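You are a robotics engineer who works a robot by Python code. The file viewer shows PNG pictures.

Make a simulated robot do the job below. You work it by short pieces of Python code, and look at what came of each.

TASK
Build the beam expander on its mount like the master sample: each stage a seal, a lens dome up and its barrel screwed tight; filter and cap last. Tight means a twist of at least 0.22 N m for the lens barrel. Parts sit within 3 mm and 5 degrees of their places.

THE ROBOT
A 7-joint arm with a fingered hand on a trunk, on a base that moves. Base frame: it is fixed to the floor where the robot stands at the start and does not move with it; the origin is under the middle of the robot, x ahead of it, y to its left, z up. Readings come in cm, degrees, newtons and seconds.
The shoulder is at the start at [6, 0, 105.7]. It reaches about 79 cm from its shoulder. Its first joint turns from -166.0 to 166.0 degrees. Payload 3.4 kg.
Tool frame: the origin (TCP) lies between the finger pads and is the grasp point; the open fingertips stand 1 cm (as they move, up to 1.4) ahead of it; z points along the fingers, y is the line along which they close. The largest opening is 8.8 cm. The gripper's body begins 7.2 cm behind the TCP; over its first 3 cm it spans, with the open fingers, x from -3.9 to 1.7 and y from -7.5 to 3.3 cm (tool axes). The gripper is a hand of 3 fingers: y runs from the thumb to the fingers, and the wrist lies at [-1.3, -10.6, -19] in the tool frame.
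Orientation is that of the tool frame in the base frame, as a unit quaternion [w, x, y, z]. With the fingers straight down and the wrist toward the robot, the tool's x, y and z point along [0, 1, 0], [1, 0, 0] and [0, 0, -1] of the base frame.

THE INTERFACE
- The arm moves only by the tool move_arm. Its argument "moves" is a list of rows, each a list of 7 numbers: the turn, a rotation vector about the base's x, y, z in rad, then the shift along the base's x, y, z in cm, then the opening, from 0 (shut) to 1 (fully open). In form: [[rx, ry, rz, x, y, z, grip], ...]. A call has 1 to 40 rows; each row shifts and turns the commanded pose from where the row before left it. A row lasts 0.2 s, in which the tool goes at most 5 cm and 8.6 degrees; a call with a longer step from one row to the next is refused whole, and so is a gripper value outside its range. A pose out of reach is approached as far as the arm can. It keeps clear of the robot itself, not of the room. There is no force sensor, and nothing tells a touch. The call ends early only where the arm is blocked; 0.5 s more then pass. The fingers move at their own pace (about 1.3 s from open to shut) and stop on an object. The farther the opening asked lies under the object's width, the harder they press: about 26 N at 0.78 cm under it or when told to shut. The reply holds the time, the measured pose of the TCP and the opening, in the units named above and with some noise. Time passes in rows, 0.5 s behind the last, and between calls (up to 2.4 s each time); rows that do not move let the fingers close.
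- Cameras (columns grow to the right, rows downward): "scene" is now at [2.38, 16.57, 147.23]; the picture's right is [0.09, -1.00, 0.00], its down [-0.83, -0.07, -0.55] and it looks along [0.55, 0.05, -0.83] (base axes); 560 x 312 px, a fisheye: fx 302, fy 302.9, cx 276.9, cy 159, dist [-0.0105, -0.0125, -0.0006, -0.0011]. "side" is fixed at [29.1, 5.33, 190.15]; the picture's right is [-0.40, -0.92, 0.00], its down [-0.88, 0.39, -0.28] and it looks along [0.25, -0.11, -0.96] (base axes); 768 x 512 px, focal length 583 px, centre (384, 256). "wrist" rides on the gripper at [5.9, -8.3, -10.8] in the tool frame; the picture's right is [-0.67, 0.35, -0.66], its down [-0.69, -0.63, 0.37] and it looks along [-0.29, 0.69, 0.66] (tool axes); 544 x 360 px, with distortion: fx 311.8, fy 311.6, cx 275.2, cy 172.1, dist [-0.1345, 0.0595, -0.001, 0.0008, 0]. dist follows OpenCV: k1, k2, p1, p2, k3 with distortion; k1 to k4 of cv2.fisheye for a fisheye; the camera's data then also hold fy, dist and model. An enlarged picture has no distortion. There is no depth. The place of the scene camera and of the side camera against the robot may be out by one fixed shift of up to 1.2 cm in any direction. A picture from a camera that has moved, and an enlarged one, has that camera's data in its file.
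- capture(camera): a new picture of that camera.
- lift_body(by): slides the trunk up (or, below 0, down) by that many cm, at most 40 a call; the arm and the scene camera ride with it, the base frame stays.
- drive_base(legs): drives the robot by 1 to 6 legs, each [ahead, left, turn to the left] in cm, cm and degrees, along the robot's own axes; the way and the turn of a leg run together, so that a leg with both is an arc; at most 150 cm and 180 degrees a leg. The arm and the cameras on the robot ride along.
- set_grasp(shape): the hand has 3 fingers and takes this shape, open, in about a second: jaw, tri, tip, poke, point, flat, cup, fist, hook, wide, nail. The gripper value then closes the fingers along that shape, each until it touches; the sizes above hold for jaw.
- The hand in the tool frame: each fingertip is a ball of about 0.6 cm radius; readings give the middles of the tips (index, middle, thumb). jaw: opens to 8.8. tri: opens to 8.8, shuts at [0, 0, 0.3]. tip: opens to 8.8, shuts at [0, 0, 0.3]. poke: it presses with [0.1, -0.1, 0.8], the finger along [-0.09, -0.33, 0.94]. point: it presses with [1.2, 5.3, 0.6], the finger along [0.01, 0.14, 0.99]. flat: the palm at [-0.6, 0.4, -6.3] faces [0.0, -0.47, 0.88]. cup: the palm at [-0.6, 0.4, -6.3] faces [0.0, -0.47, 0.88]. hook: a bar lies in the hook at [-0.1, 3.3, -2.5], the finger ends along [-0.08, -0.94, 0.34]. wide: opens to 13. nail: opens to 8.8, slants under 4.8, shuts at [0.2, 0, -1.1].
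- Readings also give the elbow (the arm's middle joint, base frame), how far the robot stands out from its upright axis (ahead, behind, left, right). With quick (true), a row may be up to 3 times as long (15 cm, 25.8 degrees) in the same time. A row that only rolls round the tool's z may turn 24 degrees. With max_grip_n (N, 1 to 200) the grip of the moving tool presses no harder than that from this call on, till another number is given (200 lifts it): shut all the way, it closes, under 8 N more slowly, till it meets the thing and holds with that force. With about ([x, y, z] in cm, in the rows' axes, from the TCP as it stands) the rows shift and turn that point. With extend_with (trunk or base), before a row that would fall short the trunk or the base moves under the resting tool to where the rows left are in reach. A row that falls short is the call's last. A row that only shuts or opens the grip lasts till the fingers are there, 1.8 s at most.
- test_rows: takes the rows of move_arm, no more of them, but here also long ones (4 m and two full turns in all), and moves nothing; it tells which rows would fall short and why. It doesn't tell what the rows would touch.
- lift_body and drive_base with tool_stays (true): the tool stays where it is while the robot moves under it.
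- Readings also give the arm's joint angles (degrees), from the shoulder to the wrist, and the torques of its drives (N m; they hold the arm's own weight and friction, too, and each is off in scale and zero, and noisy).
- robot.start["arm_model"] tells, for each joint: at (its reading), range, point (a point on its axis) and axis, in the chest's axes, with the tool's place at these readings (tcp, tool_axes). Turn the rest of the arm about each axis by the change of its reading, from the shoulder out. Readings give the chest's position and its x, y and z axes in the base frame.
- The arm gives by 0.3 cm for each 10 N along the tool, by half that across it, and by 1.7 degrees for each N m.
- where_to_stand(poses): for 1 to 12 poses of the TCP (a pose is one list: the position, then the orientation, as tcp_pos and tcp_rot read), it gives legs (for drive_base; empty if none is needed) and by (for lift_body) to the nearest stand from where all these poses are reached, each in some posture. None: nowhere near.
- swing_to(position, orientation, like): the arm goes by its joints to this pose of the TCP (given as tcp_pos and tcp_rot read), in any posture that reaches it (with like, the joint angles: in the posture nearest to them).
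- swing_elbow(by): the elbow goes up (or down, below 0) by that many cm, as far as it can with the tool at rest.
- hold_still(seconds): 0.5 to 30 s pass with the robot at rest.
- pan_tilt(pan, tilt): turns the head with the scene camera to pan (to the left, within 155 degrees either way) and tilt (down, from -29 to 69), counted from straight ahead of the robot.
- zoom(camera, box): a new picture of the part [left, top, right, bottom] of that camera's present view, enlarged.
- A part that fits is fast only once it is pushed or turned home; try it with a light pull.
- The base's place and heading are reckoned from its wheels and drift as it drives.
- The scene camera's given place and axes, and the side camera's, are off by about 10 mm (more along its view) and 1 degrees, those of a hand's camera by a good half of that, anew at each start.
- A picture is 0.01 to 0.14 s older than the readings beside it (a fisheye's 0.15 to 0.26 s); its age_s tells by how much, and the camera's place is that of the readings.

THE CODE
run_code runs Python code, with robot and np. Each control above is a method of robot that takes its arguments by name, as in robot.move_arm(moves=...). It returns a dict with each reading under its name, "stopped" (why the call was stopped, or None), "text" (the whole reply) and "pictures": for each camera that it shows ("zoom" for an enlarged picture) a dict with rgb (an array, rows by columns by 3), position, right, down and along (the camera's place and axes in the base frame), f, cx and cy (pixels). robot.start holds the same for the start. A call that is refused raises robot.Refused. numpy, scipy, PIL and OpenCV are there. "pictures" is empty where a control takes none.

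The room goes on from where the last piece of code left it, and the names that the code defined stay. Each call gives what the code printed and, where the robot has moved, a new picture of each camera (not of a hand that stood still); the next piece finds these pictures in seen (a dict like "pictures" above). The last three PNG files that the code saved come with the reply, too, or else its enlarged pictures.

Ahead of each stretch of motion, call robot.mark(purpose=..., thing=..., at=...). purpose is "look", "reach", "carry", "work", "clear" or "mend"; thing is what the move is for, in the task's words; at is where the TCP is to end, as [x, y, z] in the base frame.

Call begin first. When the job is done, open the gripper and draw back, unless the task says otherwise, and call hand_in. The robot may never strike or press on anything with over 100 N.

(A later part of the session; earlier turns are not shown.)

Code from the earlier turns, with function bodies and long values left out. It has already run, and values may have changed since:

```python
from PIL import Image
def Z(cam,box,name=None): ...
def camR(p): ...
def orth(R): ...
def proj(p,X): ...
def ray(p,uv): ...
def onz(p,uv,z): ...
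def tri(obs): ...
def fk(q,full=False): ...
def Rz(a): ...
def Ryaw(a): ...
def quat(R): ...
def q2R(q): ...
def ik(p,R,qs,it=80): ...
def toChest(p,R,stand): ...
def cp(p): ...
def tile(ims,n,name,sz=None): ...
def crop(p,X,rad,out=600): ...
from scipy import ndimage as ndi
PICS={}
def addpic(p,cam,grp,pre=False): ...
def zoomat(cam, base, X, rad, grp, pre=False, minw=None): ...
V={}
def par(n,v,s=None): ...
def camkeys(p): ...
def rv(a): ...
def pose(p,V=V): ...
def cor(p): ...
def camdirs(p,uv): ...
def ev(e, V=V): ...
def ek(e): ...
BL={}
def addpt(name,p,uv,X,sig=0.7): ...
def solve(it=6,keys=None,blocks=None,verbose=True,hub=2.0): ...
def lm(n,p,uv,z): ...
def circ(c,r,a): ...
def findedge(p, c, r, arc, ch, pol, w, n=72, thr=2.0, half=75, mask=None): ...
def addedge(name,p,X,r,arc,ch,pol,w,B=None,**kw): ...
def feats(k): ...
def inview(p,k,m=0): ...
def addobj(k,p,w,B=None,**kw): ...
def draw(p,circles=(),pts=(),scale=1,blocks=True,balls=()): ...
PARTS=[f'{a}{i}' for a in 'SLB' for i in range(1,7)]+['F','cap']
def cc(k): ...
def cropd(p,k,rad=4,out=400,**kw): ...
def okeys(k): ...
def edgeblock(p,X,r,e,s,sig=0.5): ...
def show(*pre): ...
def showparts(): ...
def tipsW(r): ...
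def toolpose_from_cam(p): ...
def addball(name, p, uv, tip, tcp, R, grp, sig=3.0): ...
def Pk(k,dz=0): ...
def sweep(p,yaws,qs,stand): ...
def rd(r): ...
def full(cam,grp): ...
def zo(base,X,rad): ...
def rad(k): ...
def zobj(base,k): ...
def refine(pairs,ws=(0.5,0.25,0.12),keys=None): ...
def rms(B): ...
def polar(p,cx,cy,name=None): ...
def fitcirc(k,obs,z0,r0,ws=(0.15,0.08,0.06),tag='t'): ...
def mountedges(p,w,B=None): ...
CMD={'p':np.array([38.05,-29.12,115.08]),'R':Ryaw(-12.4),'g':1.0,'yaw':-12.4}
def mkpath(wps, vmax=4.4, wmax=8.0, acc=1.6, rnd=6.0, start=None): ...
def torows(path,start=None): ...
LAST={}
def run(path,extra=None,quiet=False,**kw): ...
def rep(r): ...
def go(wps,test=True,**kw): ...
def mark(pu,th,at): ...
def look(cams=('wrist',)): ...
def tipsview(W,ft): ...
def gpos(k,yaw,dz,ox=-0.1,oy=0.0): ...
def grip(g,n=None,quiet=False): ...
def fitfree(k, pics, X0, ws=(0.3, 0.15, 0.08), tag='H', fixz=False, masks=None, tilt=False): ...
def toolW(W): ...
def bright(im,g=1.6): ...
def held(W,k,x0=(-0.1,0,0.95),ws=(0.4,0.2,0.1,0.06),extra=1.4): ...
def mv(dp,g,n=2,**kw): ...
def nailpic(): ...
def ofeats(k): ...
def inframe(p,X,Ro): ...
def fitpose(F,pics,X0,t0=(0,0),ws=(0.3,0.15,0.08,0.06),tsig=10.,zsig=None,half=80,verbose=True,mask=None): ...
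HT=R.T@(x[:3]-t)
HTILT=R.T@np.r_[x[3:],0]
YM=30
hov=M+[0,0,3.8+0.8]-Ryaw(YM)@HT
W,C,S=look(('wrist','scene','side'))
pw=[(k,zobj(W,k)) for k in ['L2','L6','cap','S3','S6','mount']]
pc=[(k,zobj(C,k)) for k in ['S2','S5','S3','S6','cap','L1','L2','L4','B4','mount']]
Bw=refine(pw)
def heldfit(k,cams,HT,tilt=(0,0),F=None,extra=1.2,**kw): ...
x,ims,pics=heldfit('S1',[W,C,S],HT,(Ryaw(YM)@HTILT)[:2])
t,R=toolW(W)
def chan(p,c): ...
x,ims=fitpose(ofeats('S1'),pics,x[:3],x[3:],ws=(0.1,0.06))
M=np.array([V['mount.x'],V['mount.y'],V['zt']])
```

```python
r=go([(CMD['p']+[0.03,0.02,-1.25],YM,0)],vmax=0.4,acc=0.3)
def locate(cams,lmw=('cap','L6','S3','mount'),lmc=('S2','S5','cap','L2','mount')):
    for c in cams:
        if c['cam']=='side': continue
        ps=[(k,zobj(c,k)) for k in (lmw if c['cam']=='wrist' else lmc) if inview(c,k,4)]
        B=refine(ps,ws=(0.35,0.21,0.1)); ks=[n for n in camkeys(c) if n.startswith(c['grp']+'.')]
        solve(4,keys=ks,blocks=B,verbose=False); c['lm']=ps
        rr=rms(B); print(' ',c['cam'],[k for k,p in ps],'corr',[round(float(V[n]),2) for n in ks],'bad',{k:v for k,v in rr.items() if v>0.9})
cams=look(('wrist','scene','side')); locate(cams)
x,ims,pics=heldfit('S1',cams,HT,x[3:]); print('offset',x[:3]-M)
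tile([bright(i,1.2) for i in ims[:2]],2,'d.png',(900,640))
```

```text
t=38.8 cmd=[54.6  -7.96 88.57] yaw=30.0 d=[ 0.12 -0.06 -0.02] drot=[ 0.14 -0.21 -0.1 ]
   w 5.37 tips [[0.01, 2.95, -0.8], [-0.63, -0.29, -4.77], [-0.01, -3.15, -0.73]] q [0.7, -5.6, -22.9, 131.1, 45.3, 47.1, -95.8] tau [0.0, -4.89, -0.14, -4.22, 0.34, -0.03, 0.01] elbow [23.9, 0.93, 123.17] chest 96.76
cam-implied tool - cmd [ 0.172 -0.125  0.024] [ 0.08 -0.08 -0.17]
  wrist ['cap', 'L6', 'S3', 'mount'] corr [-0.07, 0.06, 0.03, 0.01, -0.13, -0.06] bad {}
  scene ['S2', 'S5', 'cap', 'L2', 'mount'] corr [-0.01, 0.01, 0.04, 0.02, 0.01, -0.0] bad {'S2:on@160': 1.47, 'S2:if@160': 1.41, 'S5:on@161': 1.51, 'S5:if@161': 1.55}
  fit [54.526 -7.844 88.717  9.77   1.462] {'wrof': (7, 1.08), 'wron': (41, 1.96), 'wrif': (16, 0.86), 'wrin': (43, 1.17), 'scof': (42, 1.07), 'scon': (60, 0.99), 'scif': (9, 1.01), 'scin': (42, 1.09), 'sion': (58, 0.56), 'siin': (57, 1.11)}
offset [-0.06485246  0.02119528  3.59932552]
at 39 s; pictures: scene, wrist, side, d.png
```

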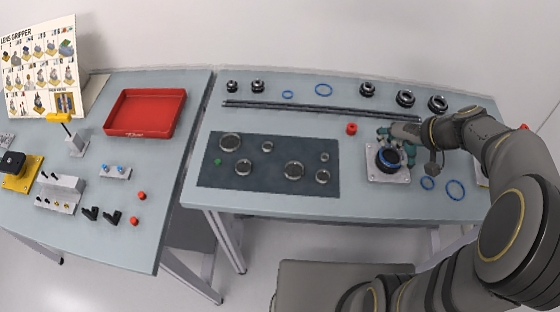

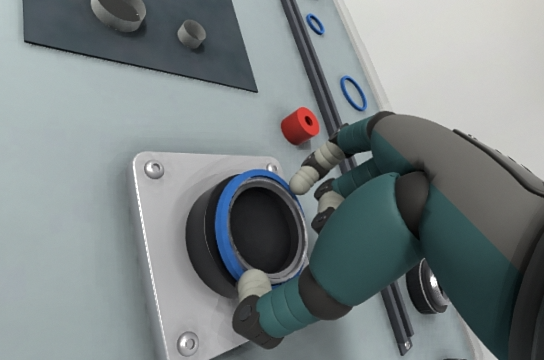

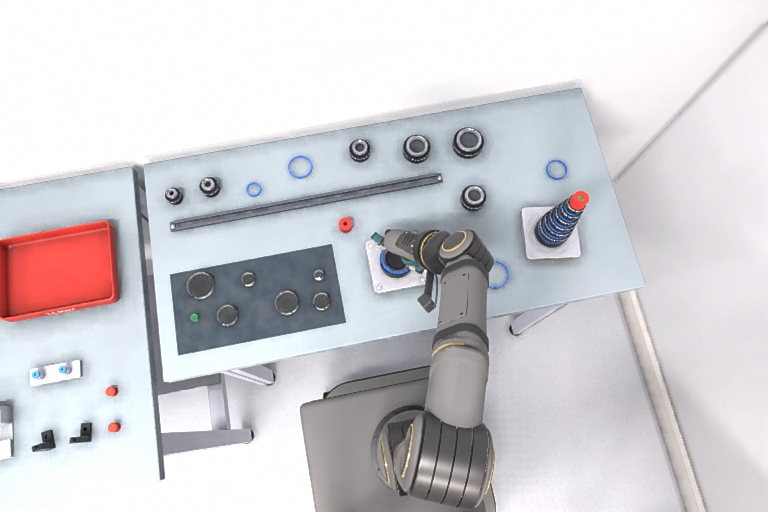

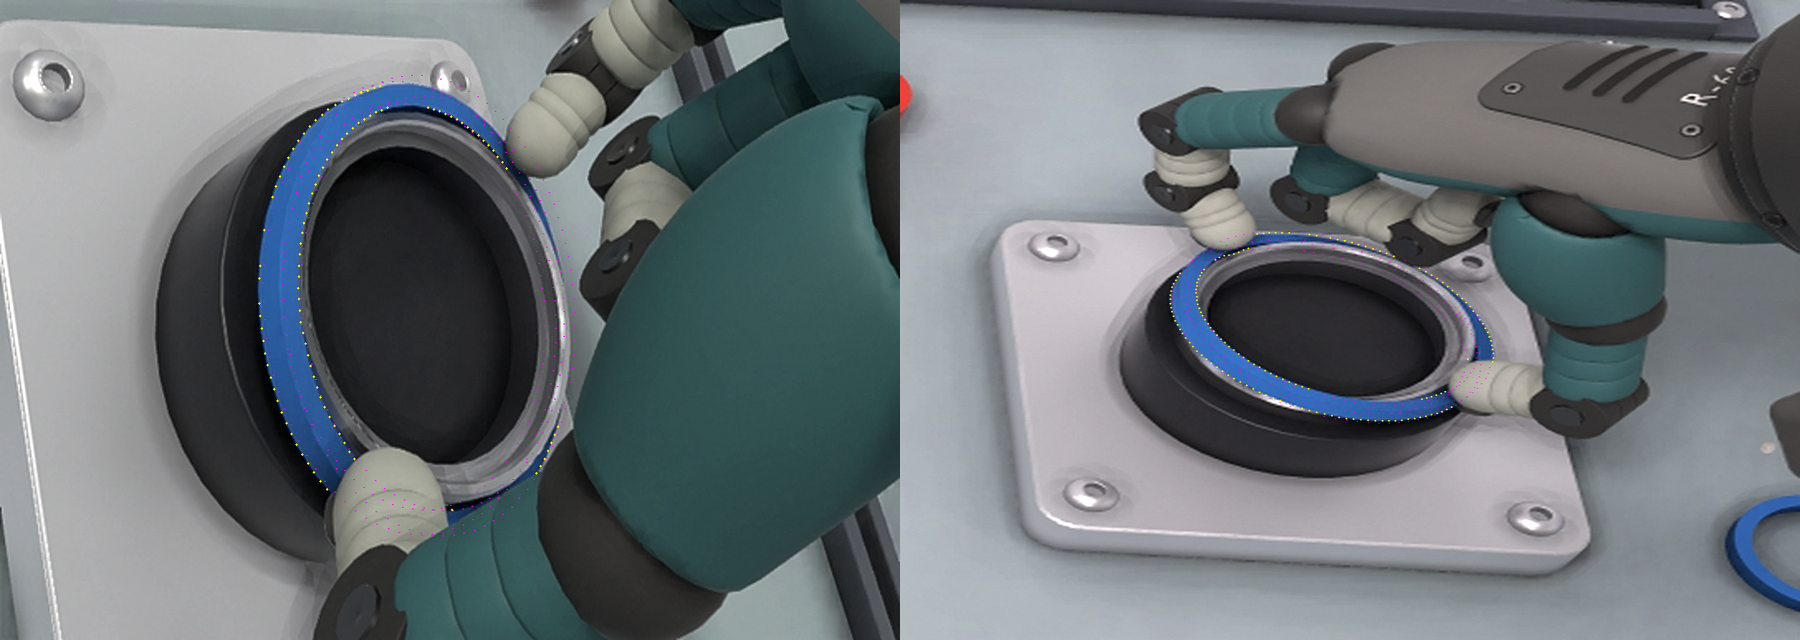

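```python
F=[f for f in ofeats('S1') if f[0] in('on','in')]+[('of',V['S.h'],V['S1.ro'],[95,98,101,104,107,110,113,116,119,122,-95,-98,-101,-104,-107,-110,-113,-116,-119,-122],'blue',-1)]
x,ims=fitpose(F,pics,M+[0,0,3.45],(6,1.5),ws=(0.15,0.08,0.05)); print('offset',x[:3]-M, 'tool frame',Ryaw(YM).T@(x[:3]-M))
sz=zo(cams[2],M+[-1,1,3.8],3); wz=zo(cams[0],M+[-1.5,1.5,3.8],2.2)
tile([bright(i,1.2) for i in ims[:2]]+[Image.fromarray(sz['rgb']),bright(Image.fromarray(wz['rgb']))],2,'d.png',(900,640))
```

```text
fit [54.547 -7.882 88.54   7.897  3.29 ] {'wron': (45, 1.15), 'wrin': (46, 0.26), 'wrof': (12, 0.08), 'scon': (27, 1.57), 'scin': (11, 1.76), 'scof': (11, 1.09), 'sion': (55, 0.59), 'siin': (55, 1.19)}
offset [-0.04404997 -0.01637974  3.42233369] tool frame [ 0.00783971 -0.04633827 -3.42233369]
at 39 s; pictures: d.png
```

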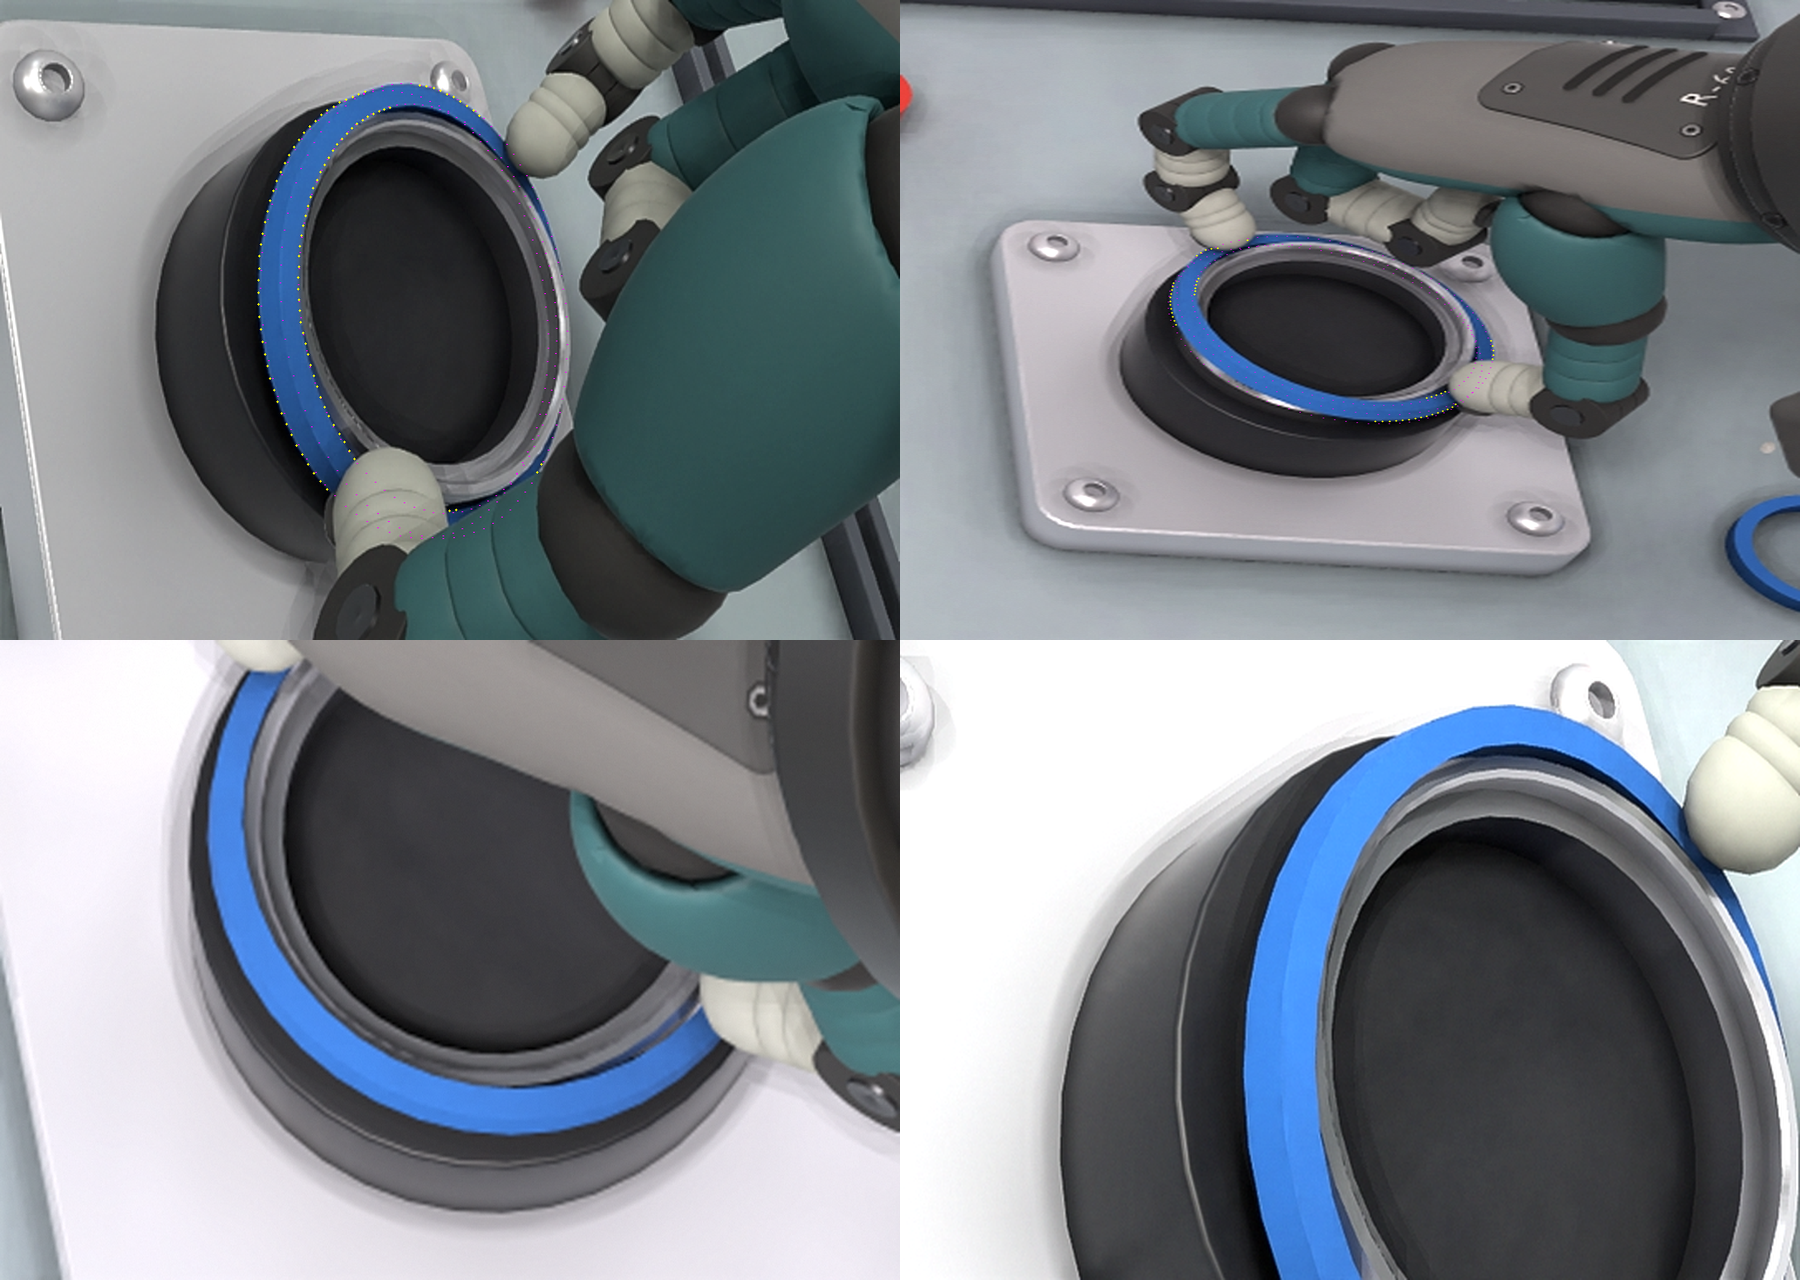

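```python
mark('clear','first seal',CMD['p']+[0,0,4])
p0=CMD['p']+Ryaw(YM)@np.array([0.05,0.03,0])
path=[np.r_[p0,YM,0],np.r_[p0,YM,0.7],np.r_[p0+[0,0,0.1],YM,0.7],np.r_[p0+[0,0,0.5],YM,0.7],np.r_[p0+[0,0,1.5],YM,0.7],np.r_[p0+[0,0,3.0],YM,0.7],np.r_[p0+[0,0,4],YM,0.7]]
r=run(path)
cams=look(('wrist','scene','side')); locate(cams)
pics=[zo(c,M+[0,0,3.4],4) for c in cams]
F=[f for f in ofeats('S1') if f[0] in('on','in')]
x,ims=fitpose(F,pics,M+[0,0,3.0],(0,0),ws=(0.2,0.1,0.05)); print('offset',x[:3]-M)
tile([bright(i,1.2) for i in ims],2,'d.png',(900,640))
```

```text
t=41.3 cmd=[54.6  -7.9  92.57] yaw=30.0 d=[ 0.26  0.09 -0.01] drot=[ 0.14 -0.21 -0.16]
   w 6.14 tips [[-0.02, 3.53, -0.27], [-0.73, -0.38, -3.98], [0.08, -3.71, -0.43]] q [1.2, -10.1, -21.3, 127.2, 38.8, 51.9, -86.7] tau [-0.04, -4.03, 0.09, -4.83, 0.41, 0.05, 0.06] elbow [21.89, 1.81, 122.94] chest 96.76
cam-implied tool - cmd [ 0.114 -0.027  0.086] [ 0.15 -0.15 -0.26]
  wrist ['cap', 'L6', 'S3', 'mount'] corr [0.04, -0.02, 0.02, -0.09, -0.06, 0.01] bad {}
  scene ['S2', 'S5', 'cap', 'L2', 'mount'] corr [-0.01, 0.0, 0.03, 0.02, 0.01, -0.0] bad {'S2:on@177': 1.51, 'S2:if@177': 1.41, 'S5:on@178': 1.62, 'S5:if@178': 1.45}
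  fit [54.586 -7.816 88.066  1.004  1.581] {'wron': (60, 0.45), 'wrin': (59, 0.66), 'scon': (60, 0.52), 'scin': (60, 0.32), 'sion': (59, 0.66), 'siin': (60, 0.55)}
offset [-0.00494721  0.0494435   2.94808535]
at 41 s; pictures: scene, wrist, side, d.png
```

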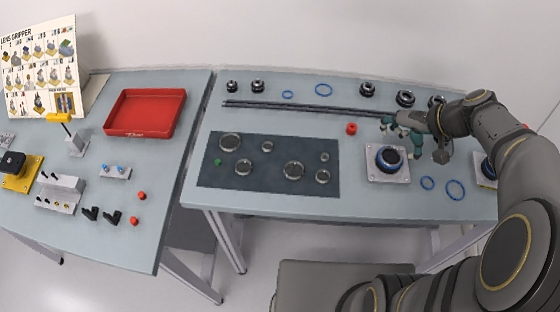

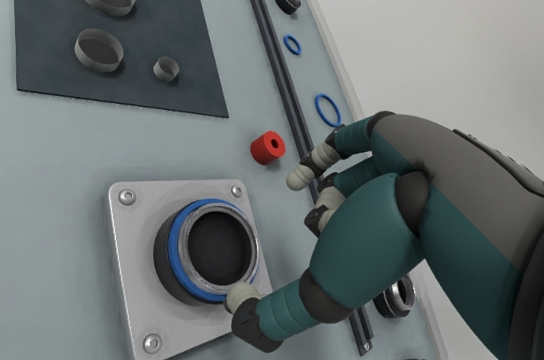

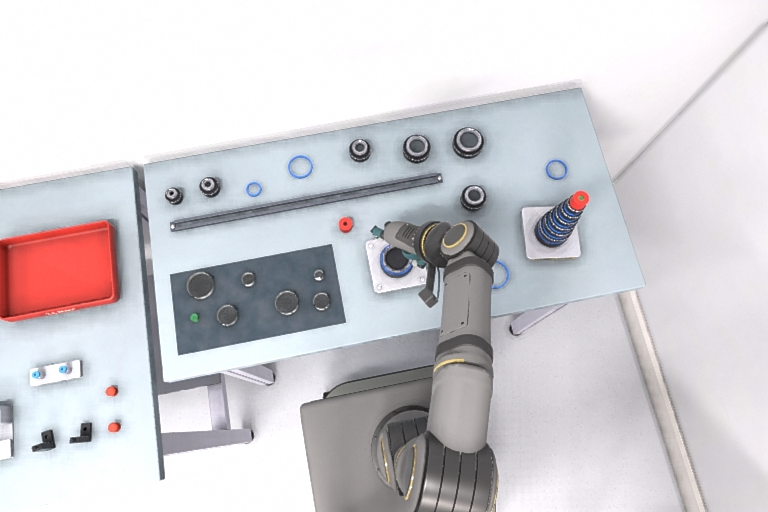

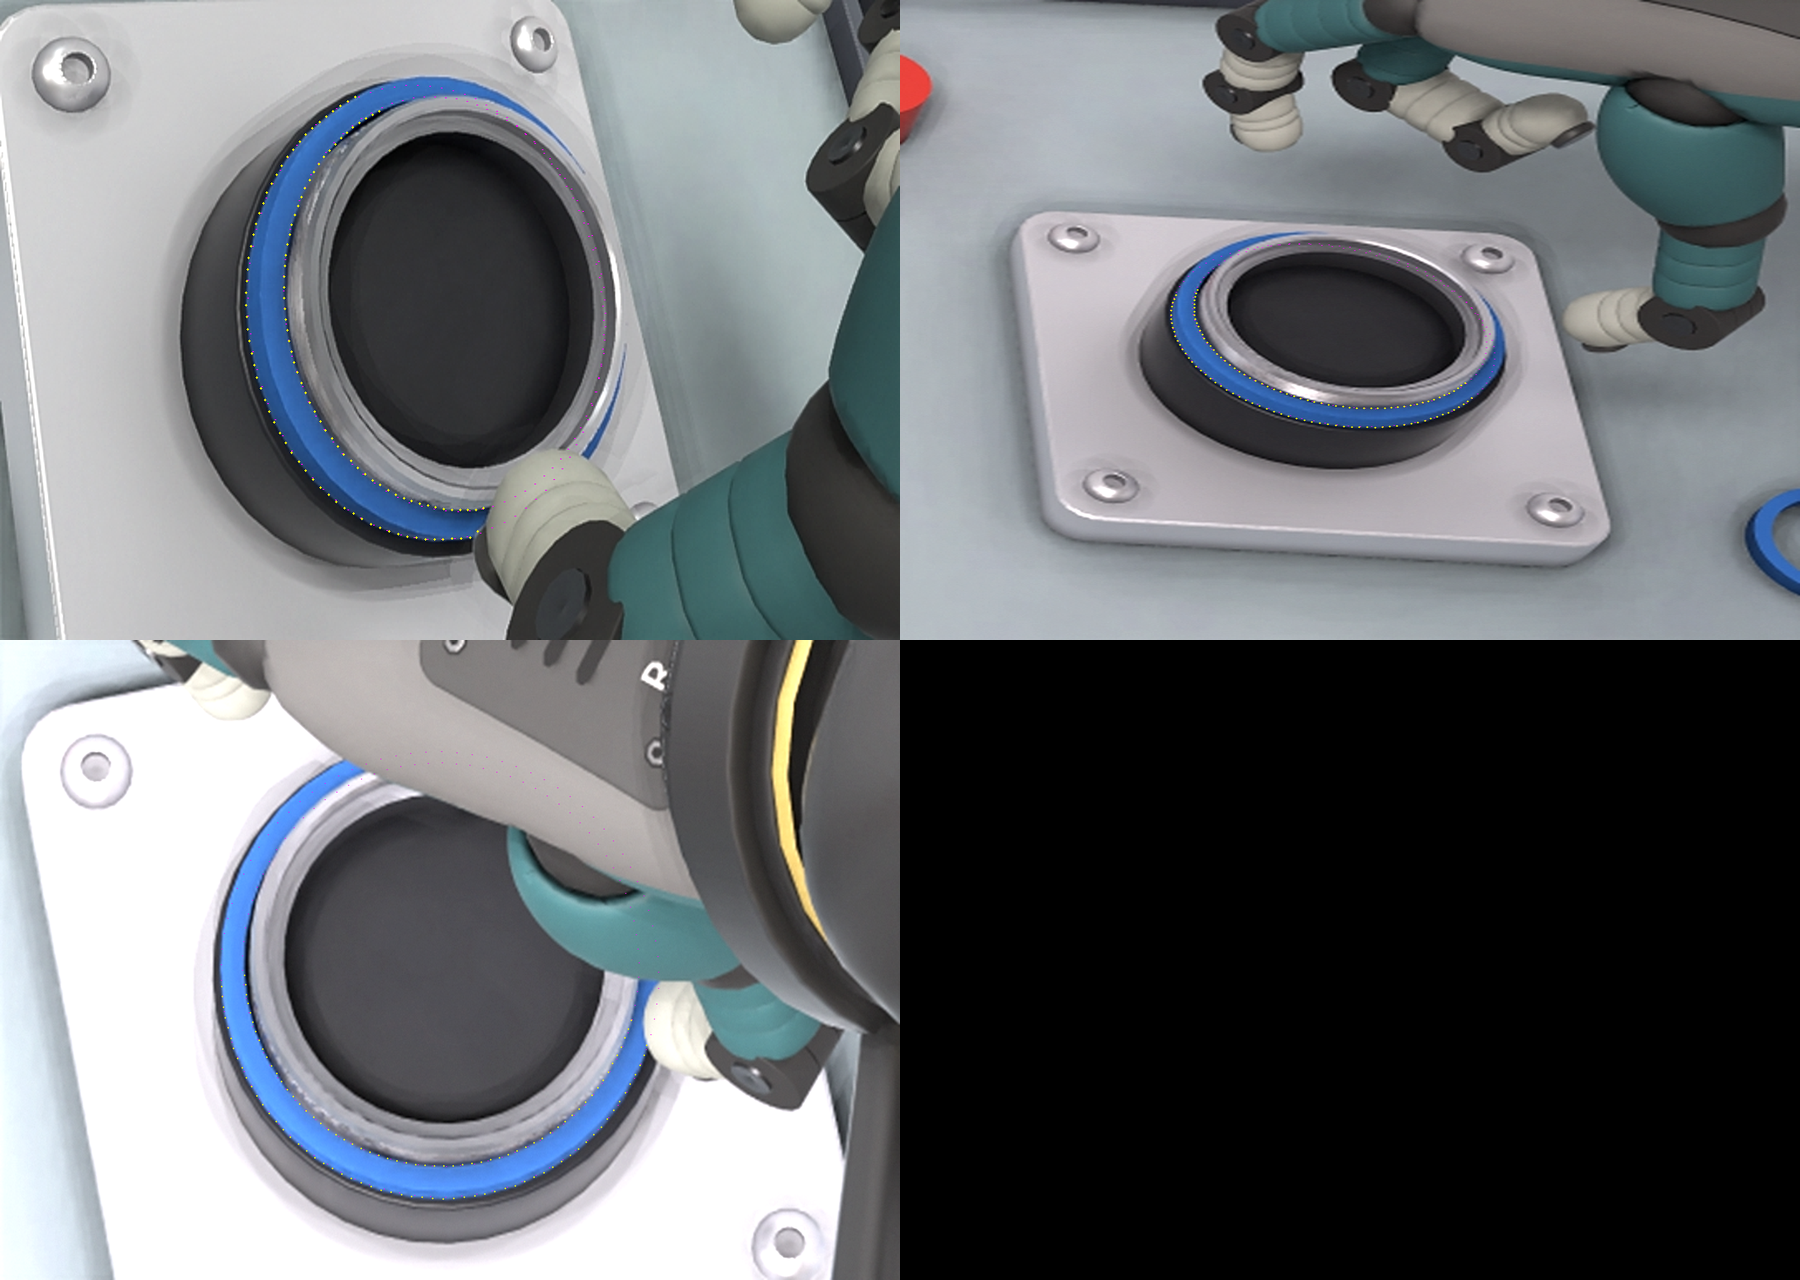

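```python
def chan(p,c):
    key='ch3_'+c
    if key not in p:
        a=p['rgb'].astype(np.float32); R,G,B=a[...,0],a[...,1],a[...,2]
        x={'lum':lambda:(R+G+B)/3,'blue':lambda:220*(B-R)/(B+R+70),'red':lambda:220*(R-G)/(R+G+70),'green':lambda:2*G-R-B,'lens':lambda:R}[c]()
        p[key]=ndi.gaussian_filter(x,0.8)
    return p[key]
def reextract(w=0.07):
    for (n,i) in list(BL):
        if ':' in n and n.split(':')[0] in PARTS and n.split(':')[0][0] in 'ScF':
            k,fn_=n.split(':')
            for f in feats(k):
                if f[0]==fn_: addedge(n,PICS[i],*f[1:],w)
reextract(); solve(4); show('wrist.','z','S.'); M=np.array([V['mount.x'],V['mount.y'],V['zt']]); print(M)
def shape(s):
    r=robot.set_grasp(shape=s); LAST['r']=r; CMD['g']=1.0; CMD['shape']=s
    if r['stopped']: print(r['text'])
def mk2(wps,g,**pk):
    path=mkpath([(p,y,0) for p,y in wps],**pk)
    for i,x in enumerate(path): x[4]=g(i,len(path)) if callable(g) else g
    return path
def go2(wps,g,test=True,**kw):
    pk={k:kw.pop(k) for k in('vmax','wmax','acc','rnd') if k in kw}
    path=mk2(wps,g,**pk)
    if test:
        t=robot.test_rows(moves=torows(path)[:40])['text']
        if not t.startswith('every row is in reach'): print(t); raise RuntimeError('not in reach')
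    return run(path,**kw)
gl=gpos('L1',30,1.02,ox=-0.15)
mark('reach','first lens',gl)
shape('jaw')
r=go2([((gl[0],gl[1],92.5),30),(gl+[0,0,2.2],30)],6.0/8.8,rnd=4)
def seepart(k,W=None,X0=None):
    W=W or look(); X0=Pk(k) if X0 is None else X0; pz=zo(W,X0+[0,0,0.6],rad(k)+1.2)
    x,ims=fitpose(ofeats(k),[pz],X0,(0,0),ws=(0.3,0.15,0.08),tsig=0.05); t,R=toolW(W); xt=R.T@(x[:3]-t)
    print(k,'seen-model',(x[:3]-X0).round(2),'in tool',xt.round(3)); return xt,ims[0],W,pz
xt,im,W,pz=seepart('L1'); tile([bright(im),bright(Image.fromarray(pz['rgb']).resize((1088,716),Image.LANCZOS),2)],2,'d.png',(900,600))
```

```text
cost 674.2 iters 4 n 202
wrist. {'t0': (0.036, 0.034), 'r0': (0.228, 0.079), 't1': (-0.033, 0.038), 'r1': (-0.09, 0.061), 't2': (-0.5, 0.063), 'r2': (-0.118, 0.082)}
z {'t': (85.109, 0.072), 's': (86.534, 0.077), 'mc': (103.181, 0.101), 'r': (85.497, 0.099)}
S. {'h': (0.376, 0.003)}
[54.59162496 -7.86780464 85.10902645]
t=45.2 cmd=[64.62 26.49 88.59] yaw=30.0 d=[ 0.18 -0.01 -0.09] drot=[ 0.14 -0.21 -0.1 ]
   w 6.32 tips [[0.49, 3.63, 0.4], [-0.86, 3.58, 0.3], [0.08, -3.57, 0.32]] q [-24.3, 13.3, 17.9, 110.0, -8.4, 20.3, 5.0] tau [0.43, -7.46, 0.2, -4.68, 0.09, -0.59, 0.01] elbow [32.29, 5.35, 120.96] chest 96.76
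cam-implied tool - cmd [ 0.175 -0.195 -0.056] [ 0.13 -0.12 -0.06]
  fit [6.4748e+01 2.6252e+01 8.5360e+01 4.0000e-03 4.0000e-03] {'wrof': (54, 0.1), 'wron': (51, 0.17), 'wrin': (45, 0.17)}
L1 seen-model [ 0.06 -0.11 -0.  ] in tool [-0.017 -0.067  3.169]
at 45 s; pictures: scene, wrist, side, d.png
```

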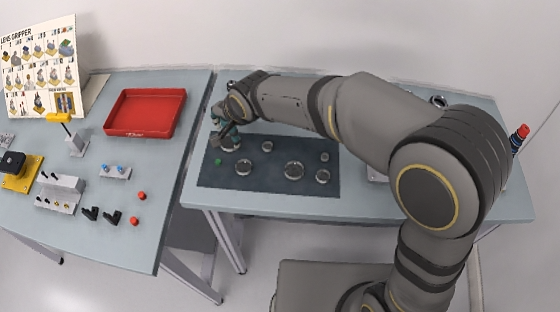

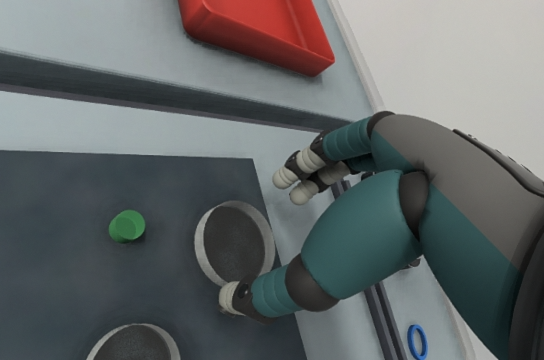

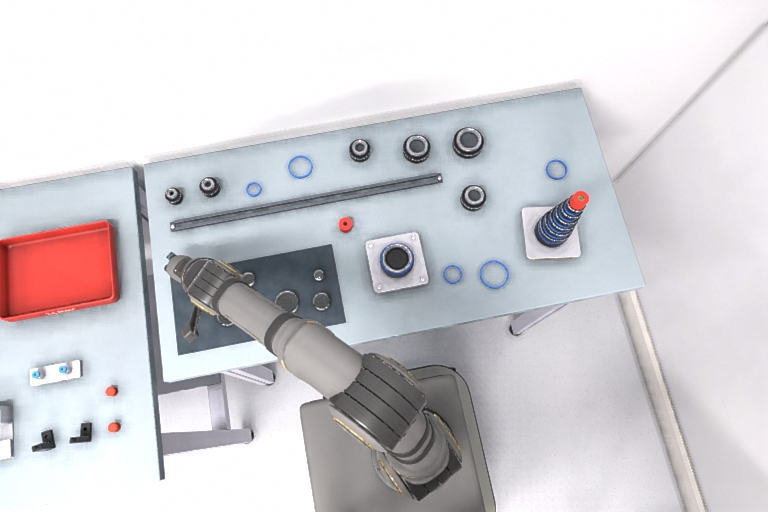

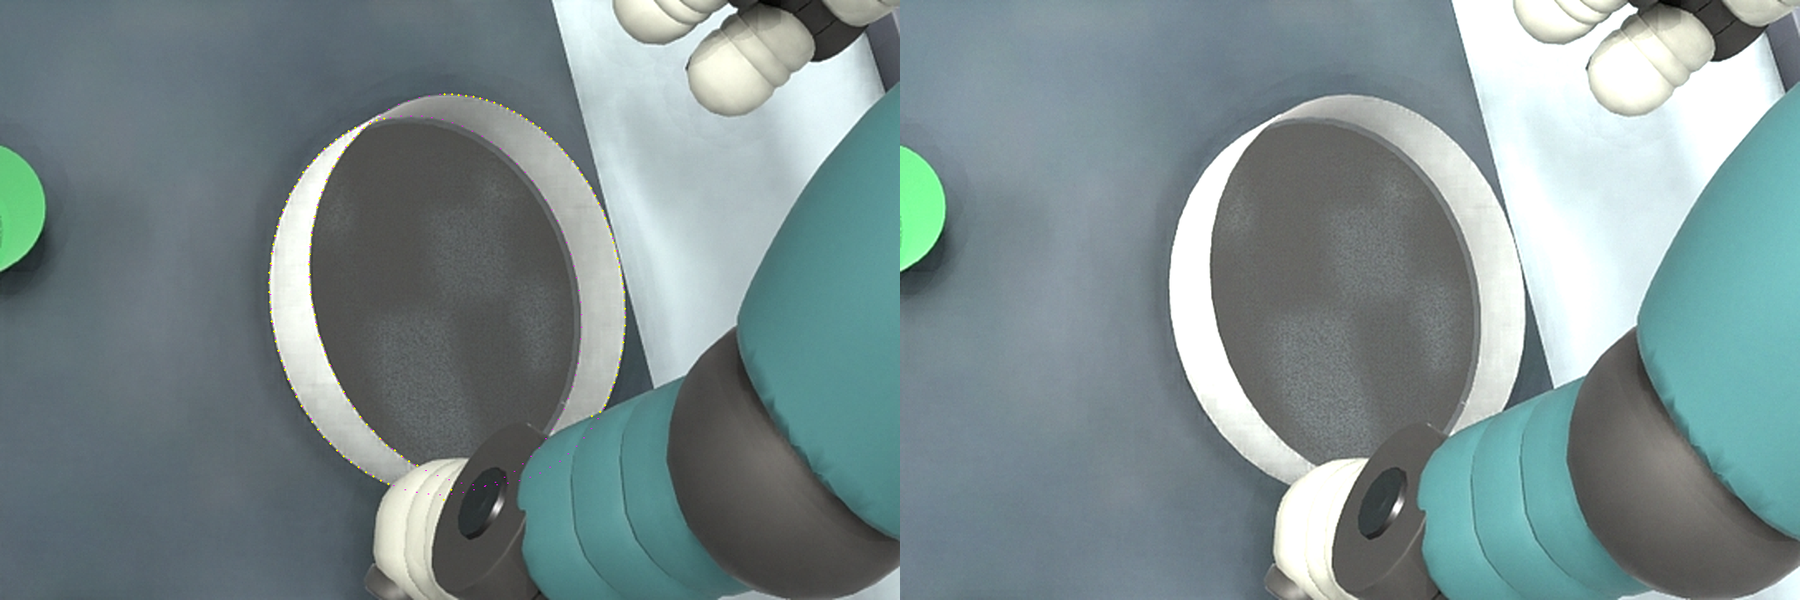

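```python
def down_to(xt,want,g,vmax=0.9,acc=0.5,**kw):
    tgt=CMD['p']+Ryaw(CMD['yaw'])@(np.array(xt)-np.array(want))
    return go2([(tgt,CMD['yaw'])],g,vmax=vmax,acc=acc,test=False,**kw)
r=down_to(xt,(-0.14,0,1.04),CMD['g'])
r=grip(0,6)
W=look(); t,R=toolW(W); xt,im,W,pz=seepart('L1',W,t+R@np.array([-0.14,0,1.04])); HT=xt
tile([bright(im,1.3)],1,'d.png')
```

```text
t=46.4 cmd=[64.5  26.56 86.46] yaw=30.0 d=[ 0.09  0.22 -0.11] drot=[ 0.14 -0.21 -0.1 ]
   w 6.32 tips [[0.49, 3.63, 0.4], [-0.86, 3.58, 0.3], [0.08, -3.57, 0.32]] q [-26.3, 15.2, 16.2, 111.5, -10.9, 16.9, 7.6] tau [-0.14, -7.76, 0.0, -4.51, -0.02, -0.57, 0.08] elbow [32.81, 5.5, 121.12] chest 96.76
t=48.0 cmd=[64.5  26.56 86.46] yaw=30.0 d=[ 0.09  0.21 -0.1 ] drot=[ 0.14 -0.21 -0.1 ]
   w 4.38 tips [[0.5, 2.22, 0.46], [-0.87, 2.35, 0.31], [-0.01, -3.4, 0.33]] q [-26.3, 15.2, 16.2, 111.5, -10.9, 16.9, 7.6] tau [0.21, -8.21, 0.23, -4.49, 0.05, -0.47, 0.02] elbow [32.81, 5.5, 121.12] chest 96.76
cam-implied tool - cmd [ 0.128 -0.092  0.061] [ 0.07  0.01 -0.14]
  fit [ 6.4939e+01  2.6379e+01  8.4965e+01  1.0000e-03 -0.0000e+00] {'wrof': (21, 1.33), 'wron': (6, 1.91), 'wrin': (7, 2.08)}
L1 seen-model [ 0.25  0.03 -0.51] in tool [-0.237  0.228  1.552]
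at 48 s; pictures: scene, wrist, side, d.png
```

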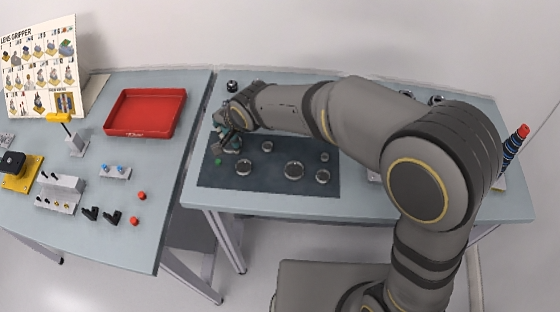

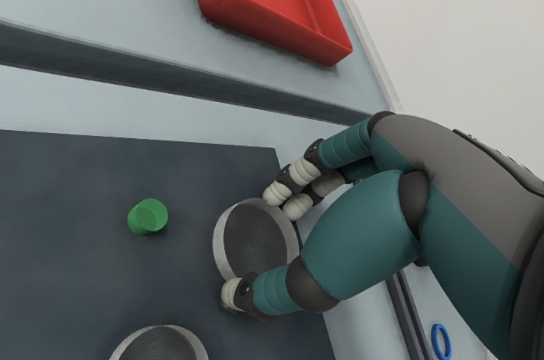

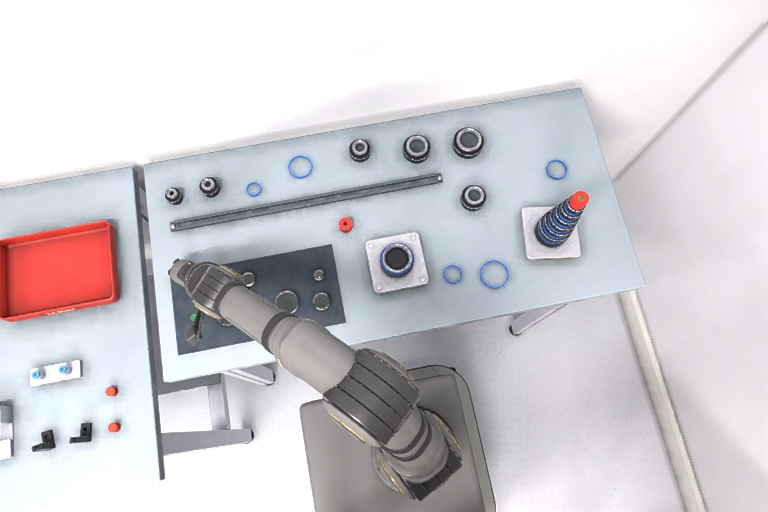

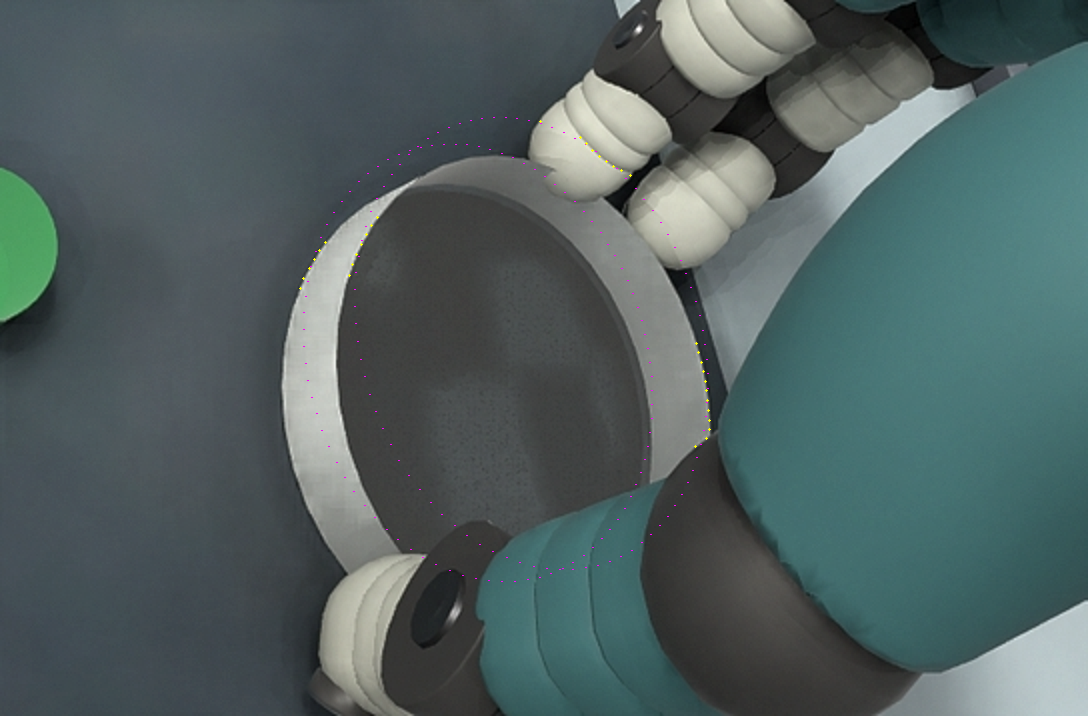

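```python
def tipmid():
    f=np.array(LAST['r']['fingertips']); return (f[2,1]+(f[0,1]+f[1,1])/2+0.08)/2 if CMD.get('shape')!='nail' else (f[0,1]+f[2,1])/2
xt,im,W,pz=seepart('L1',W,t+R@np.array([-0.14,tipmid(),1.04])); HT=xt
seat=M+[0,0,3.585]
mark('carry','first lens',seat-Ryaw(YM)@HT)
hov=seat+[0,0,0.22+0.6]-Ryaw(YM)@HT-[0.15,-0.03,-0.08]
r=go2([(CMD['p']+[0,0,5.6],30),((hov[0],hov[1],92.3),YM),(hov,YM)],0,vmax=4.0,acc=1.2,rnd=4)
def hover(k,HT,target,F=None,tilt=(0,0),tsig=2,cn=('wrist','scene','side'),**kw):
    cams=look(cn); locate(cams,**kw)
    x,ims,pics=heldfit(k,cams,HT,tilt,F=F,tsig=tsig,ws=(0.25,0.12,0.07,0.05))
    for p in pics:
        try: fitpose(F or ofeats(k),[p],x[:3],x[3:],ws=(0.05,),zsig=None if p['cam']=='wrist' else 0.003,tsig=tsig if p['cam']=='wrist' else 0.05)
        except Exception as e: print('  no fit',p['cam'])
    t,R=toolW(cams[0]); print('offset',(x[:3]-target).round(3),'tilt',x[3:].round(2),'in tool',(R.T@(x[:3]-t)).round(3))
    tile([bright(i,1.2) for i in ims],2,'d.png',(900,640)); return x,cams,pics
HT[1]=tipmid()
x,cams,pics=hover('L1',HT,seat)
```

```text
fit [6.4237e+01 2.5996e+01 8.5356e+01 2.0000e-03 5.0000e-03] {'wrof': (27, 0.05), 'wron': (40, 0.16), 'wrin': (37, 0.18)}
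L1 seen-model [-0.01 -0.09 -0.12] in tool [-0.219 -0.571  1.161]
t=51.2 cmd=[54.83 -7.36 90.76] yaw=30.0 d=[0.08 0.09 0.1 ] drot=[ 0.14 -0.21 -0.1 ]
   w 3.98 tips [[0.49, 2.08, 0.44], [-0.88, 2.21, 0.37], [0.02, -3.19, 0.32]] q [3.9, -8.6, -18.1, 129.4, 41.9, 49.4, -89.9] tau [-0.36, -3.97, 0.14, -4.82, 0.37, -0.07, 0.08] elbow [22.47, 1.61, 122.93] chest 96.76
cam-implied tool - cmd [ 0.112 -0.097  0.186] [ 0.11 -0.07 -0.18]
  wrist ['cap', 'L6', 'S3', 'mount'] corr [-0.06, 0.07, 0.02, 0.01, -0.07, -0.05] bad {}
  scene ['S2', 'S5', 'cap', 'L2', 'mount'] corr [-0.0, -0.01, 0.01, 0.01, 0.0, -0.0] bad {}
  fit [54.479 -7.785 90.17   1.833  2.095] {'wrof': (8, 1.58), 'wron': (13, 1.48), 'wrin': (11, 1.39), 'scof': (34, 0.55), 'scon': (53, 0.34), 'scin': (44, 0.12), 'siof': (13, 1.7), 'sion': (47, 0.26), 'siin': (46, 0.46)}
  fit [54.483 -7.819 90.105  0.479  1.952] {'wrof': (9, 1.28), 'wron': (13, 0.29), 'wrin': (12, 0.78)}
  fit [54.512 -7.811 90.17   0.596  1.426] {'scof': (34, 1.17), 'scon': (53, 0.12), 'scin': (44, 0.56)}
  fit [ 5.4514e+01 -7.8070e+00  9.0170e+01  1.5500e-01  3.0000e-02] {'siof': (12, 1.3), 'sion': (47, 1.14), 'siin': (46, 2.0)}
offset [-0.113  0.083  1.476] tilt [1.83 2.1 ] in tool [-0.133 -0.56   0.805]
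at 51 s; pictures: scene, wrist, side, d.png
```

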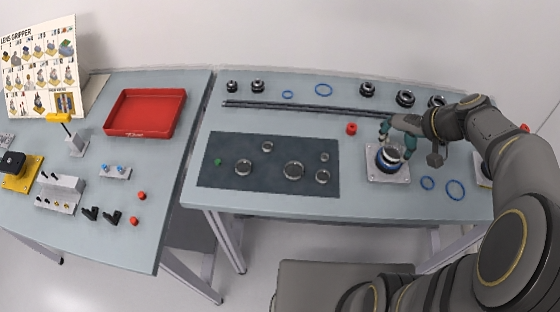

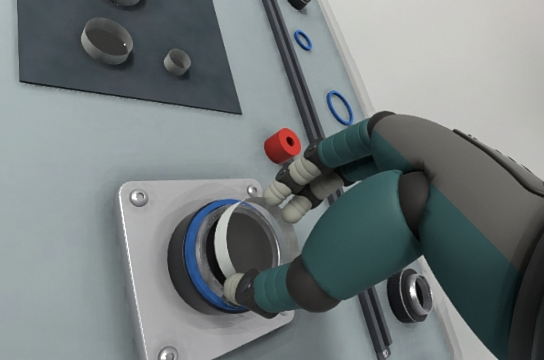

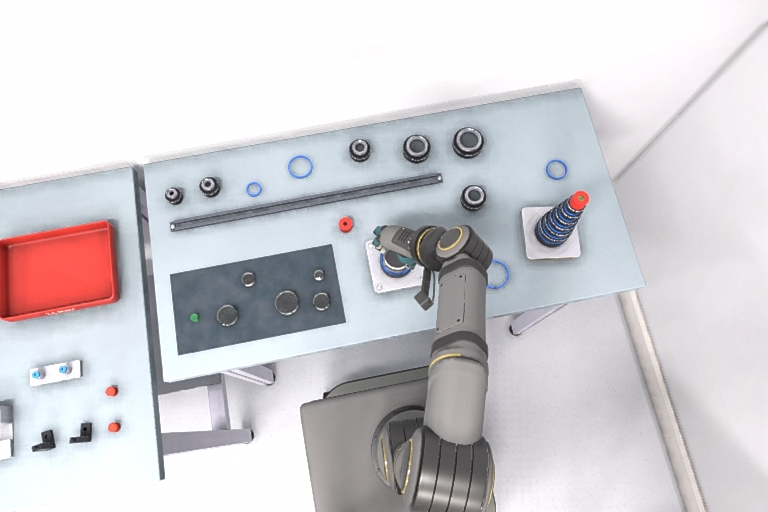

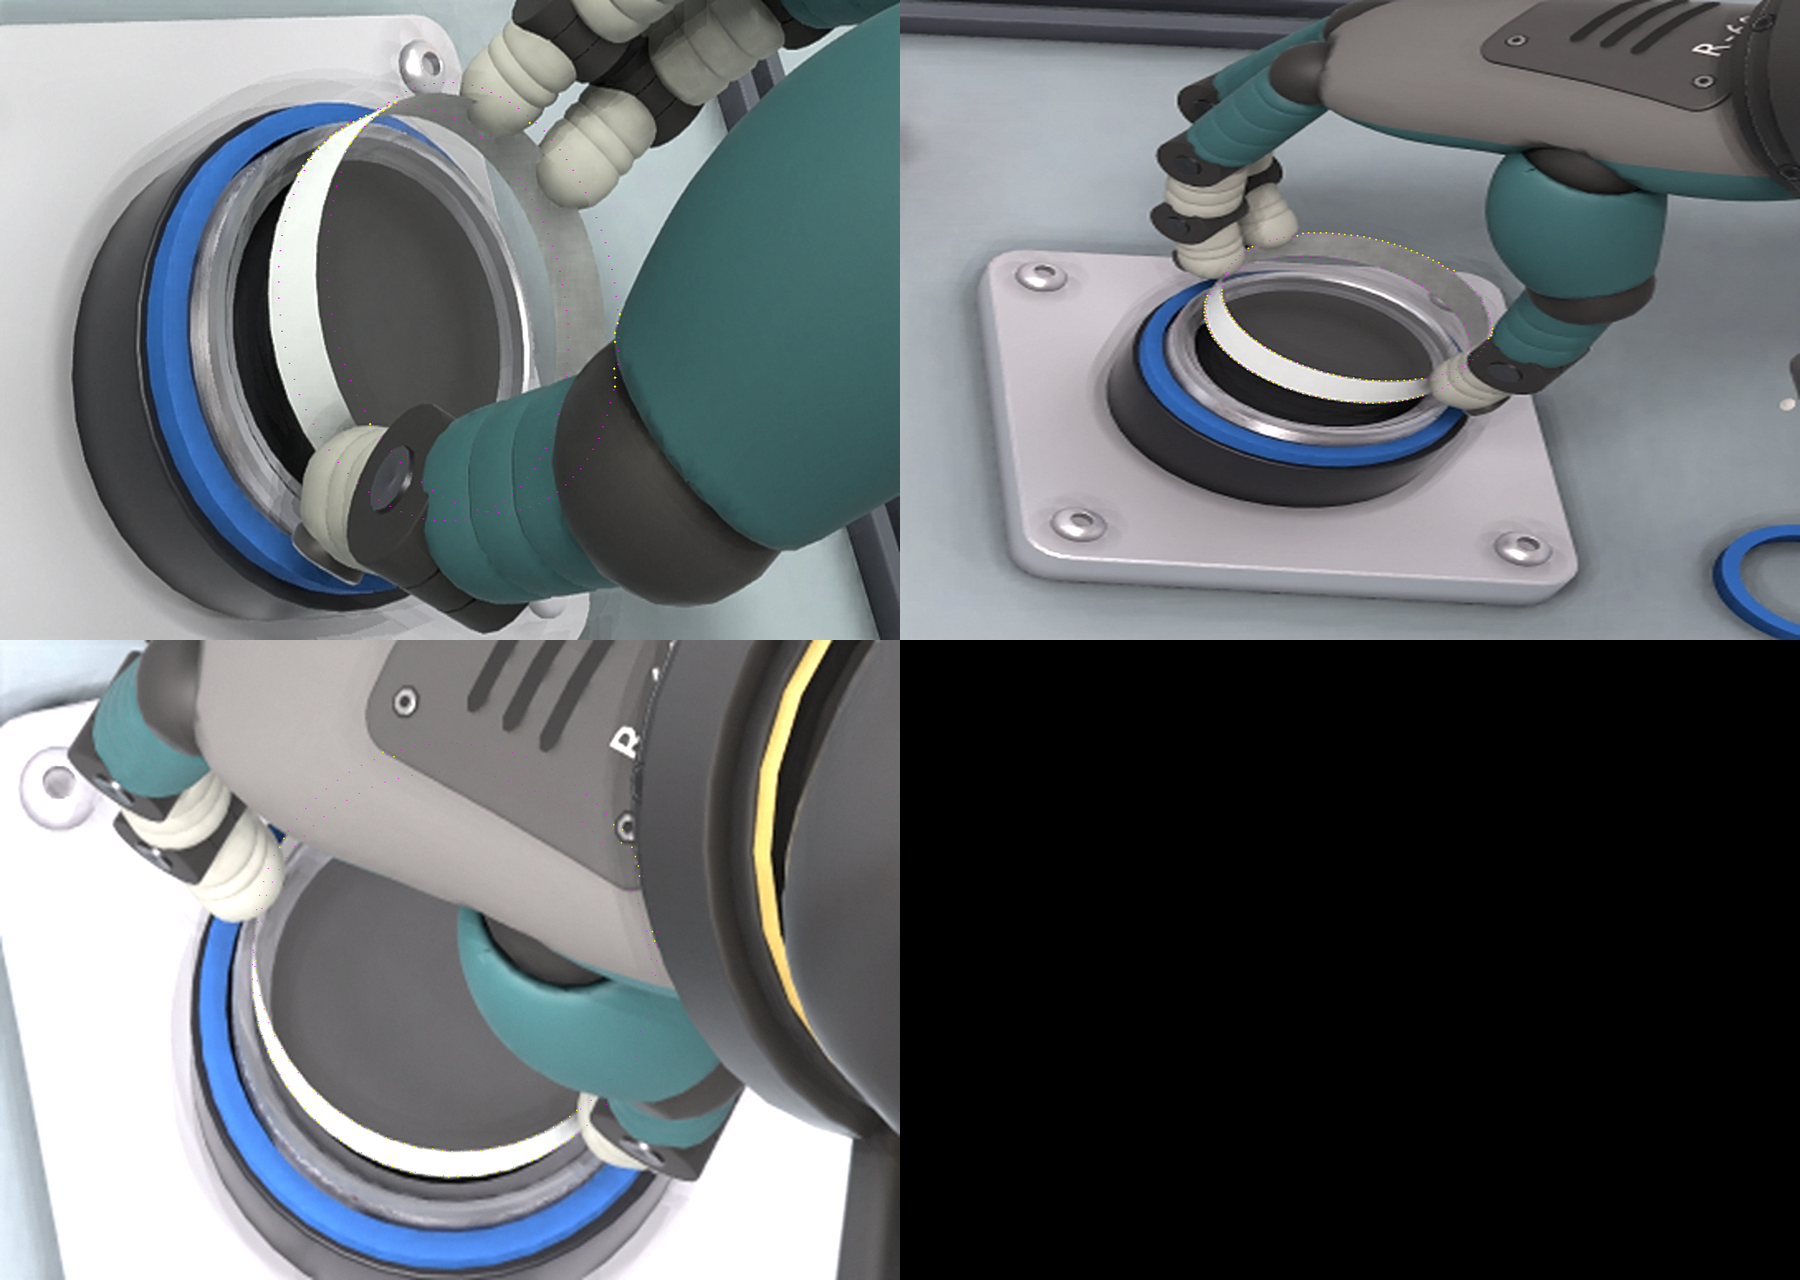

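```python
def lensF(k): return [f for f in ofeats(k) if f[0] in('on','in')]
t,R=toolW(cams[0])
for z0 in (1.0,1.2,1.4):
    x,ims=fitpose(lensF('L1'),pics,t+R@np.array([-0.2,-0.56,z0]),(0,0),ws=(0.3,0.2,0.12,0.07,0.05),tsig=5)
    print('offset',(x[:3]-seat).round(3),'in tool',(R.T@(x[:3]-t)).round(3),'tilt tool',R.T@np.r_[x[3:],0])
T=tipsview(cams[0],LAST['r']['fingertips']); print((np.array(T)-x[:3])@rv([x[3],x[4],0]))
tile([bright(i,1.2) for i in ims],2,'d.png',(900,640))
```

```text
fit [54.475 -7.785 90.141  2.166  2.571] {'wron': (14, 1.59), 'wrin': (11, 1.52), 'scon': (53, 0.26), 'scin': (44, 0.08), 'sion': (47, 0.15), 'siin': (46, 0.38)}
offset [-0.117  0.083  1.447] in tool [-0.131 -0.564  0.834] tilt tool [1.15535086 3.15687    0.0108872 ]
  fit [54.475 -7.785 90.141  2.164  2.57 ] {'wron': (14, 1.58), 'wrin': (11, 1.53), 'scon': (53, 0.26), 'scin': (44, 0.08), 'sion': (47, 0.15), 'siin': (46, 0.38)}
offset [-0.117  0.083  1.447] in tool [-0.131 -0.564  0.834] tilt tool [1.15618932 3.15507872 0.01088186]
  fit [54.475 -7.785 90.141  2.167  2.57 ] {'wron': (14, 1.58), 'wrin': (11, 1.53), 'scon': (53, 0.26), 'scin': (44, 0.08), 'sion': (47, 0.15), 'siin': (46, 0.38)}
offset [-0.117  0.083  1.447] in tool [-0.131 -0.564  0.834] tilt tool [1.15492894 3.15696019 0.01088726]
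[[ 1.96671512  1.86648351  0.4211002 ]
 [ 2.75485536  0.74588013  0.56869096]
 [-2.37718551 -1.15646794  0.44327826]]
at 51 s; pictures: d.png
```

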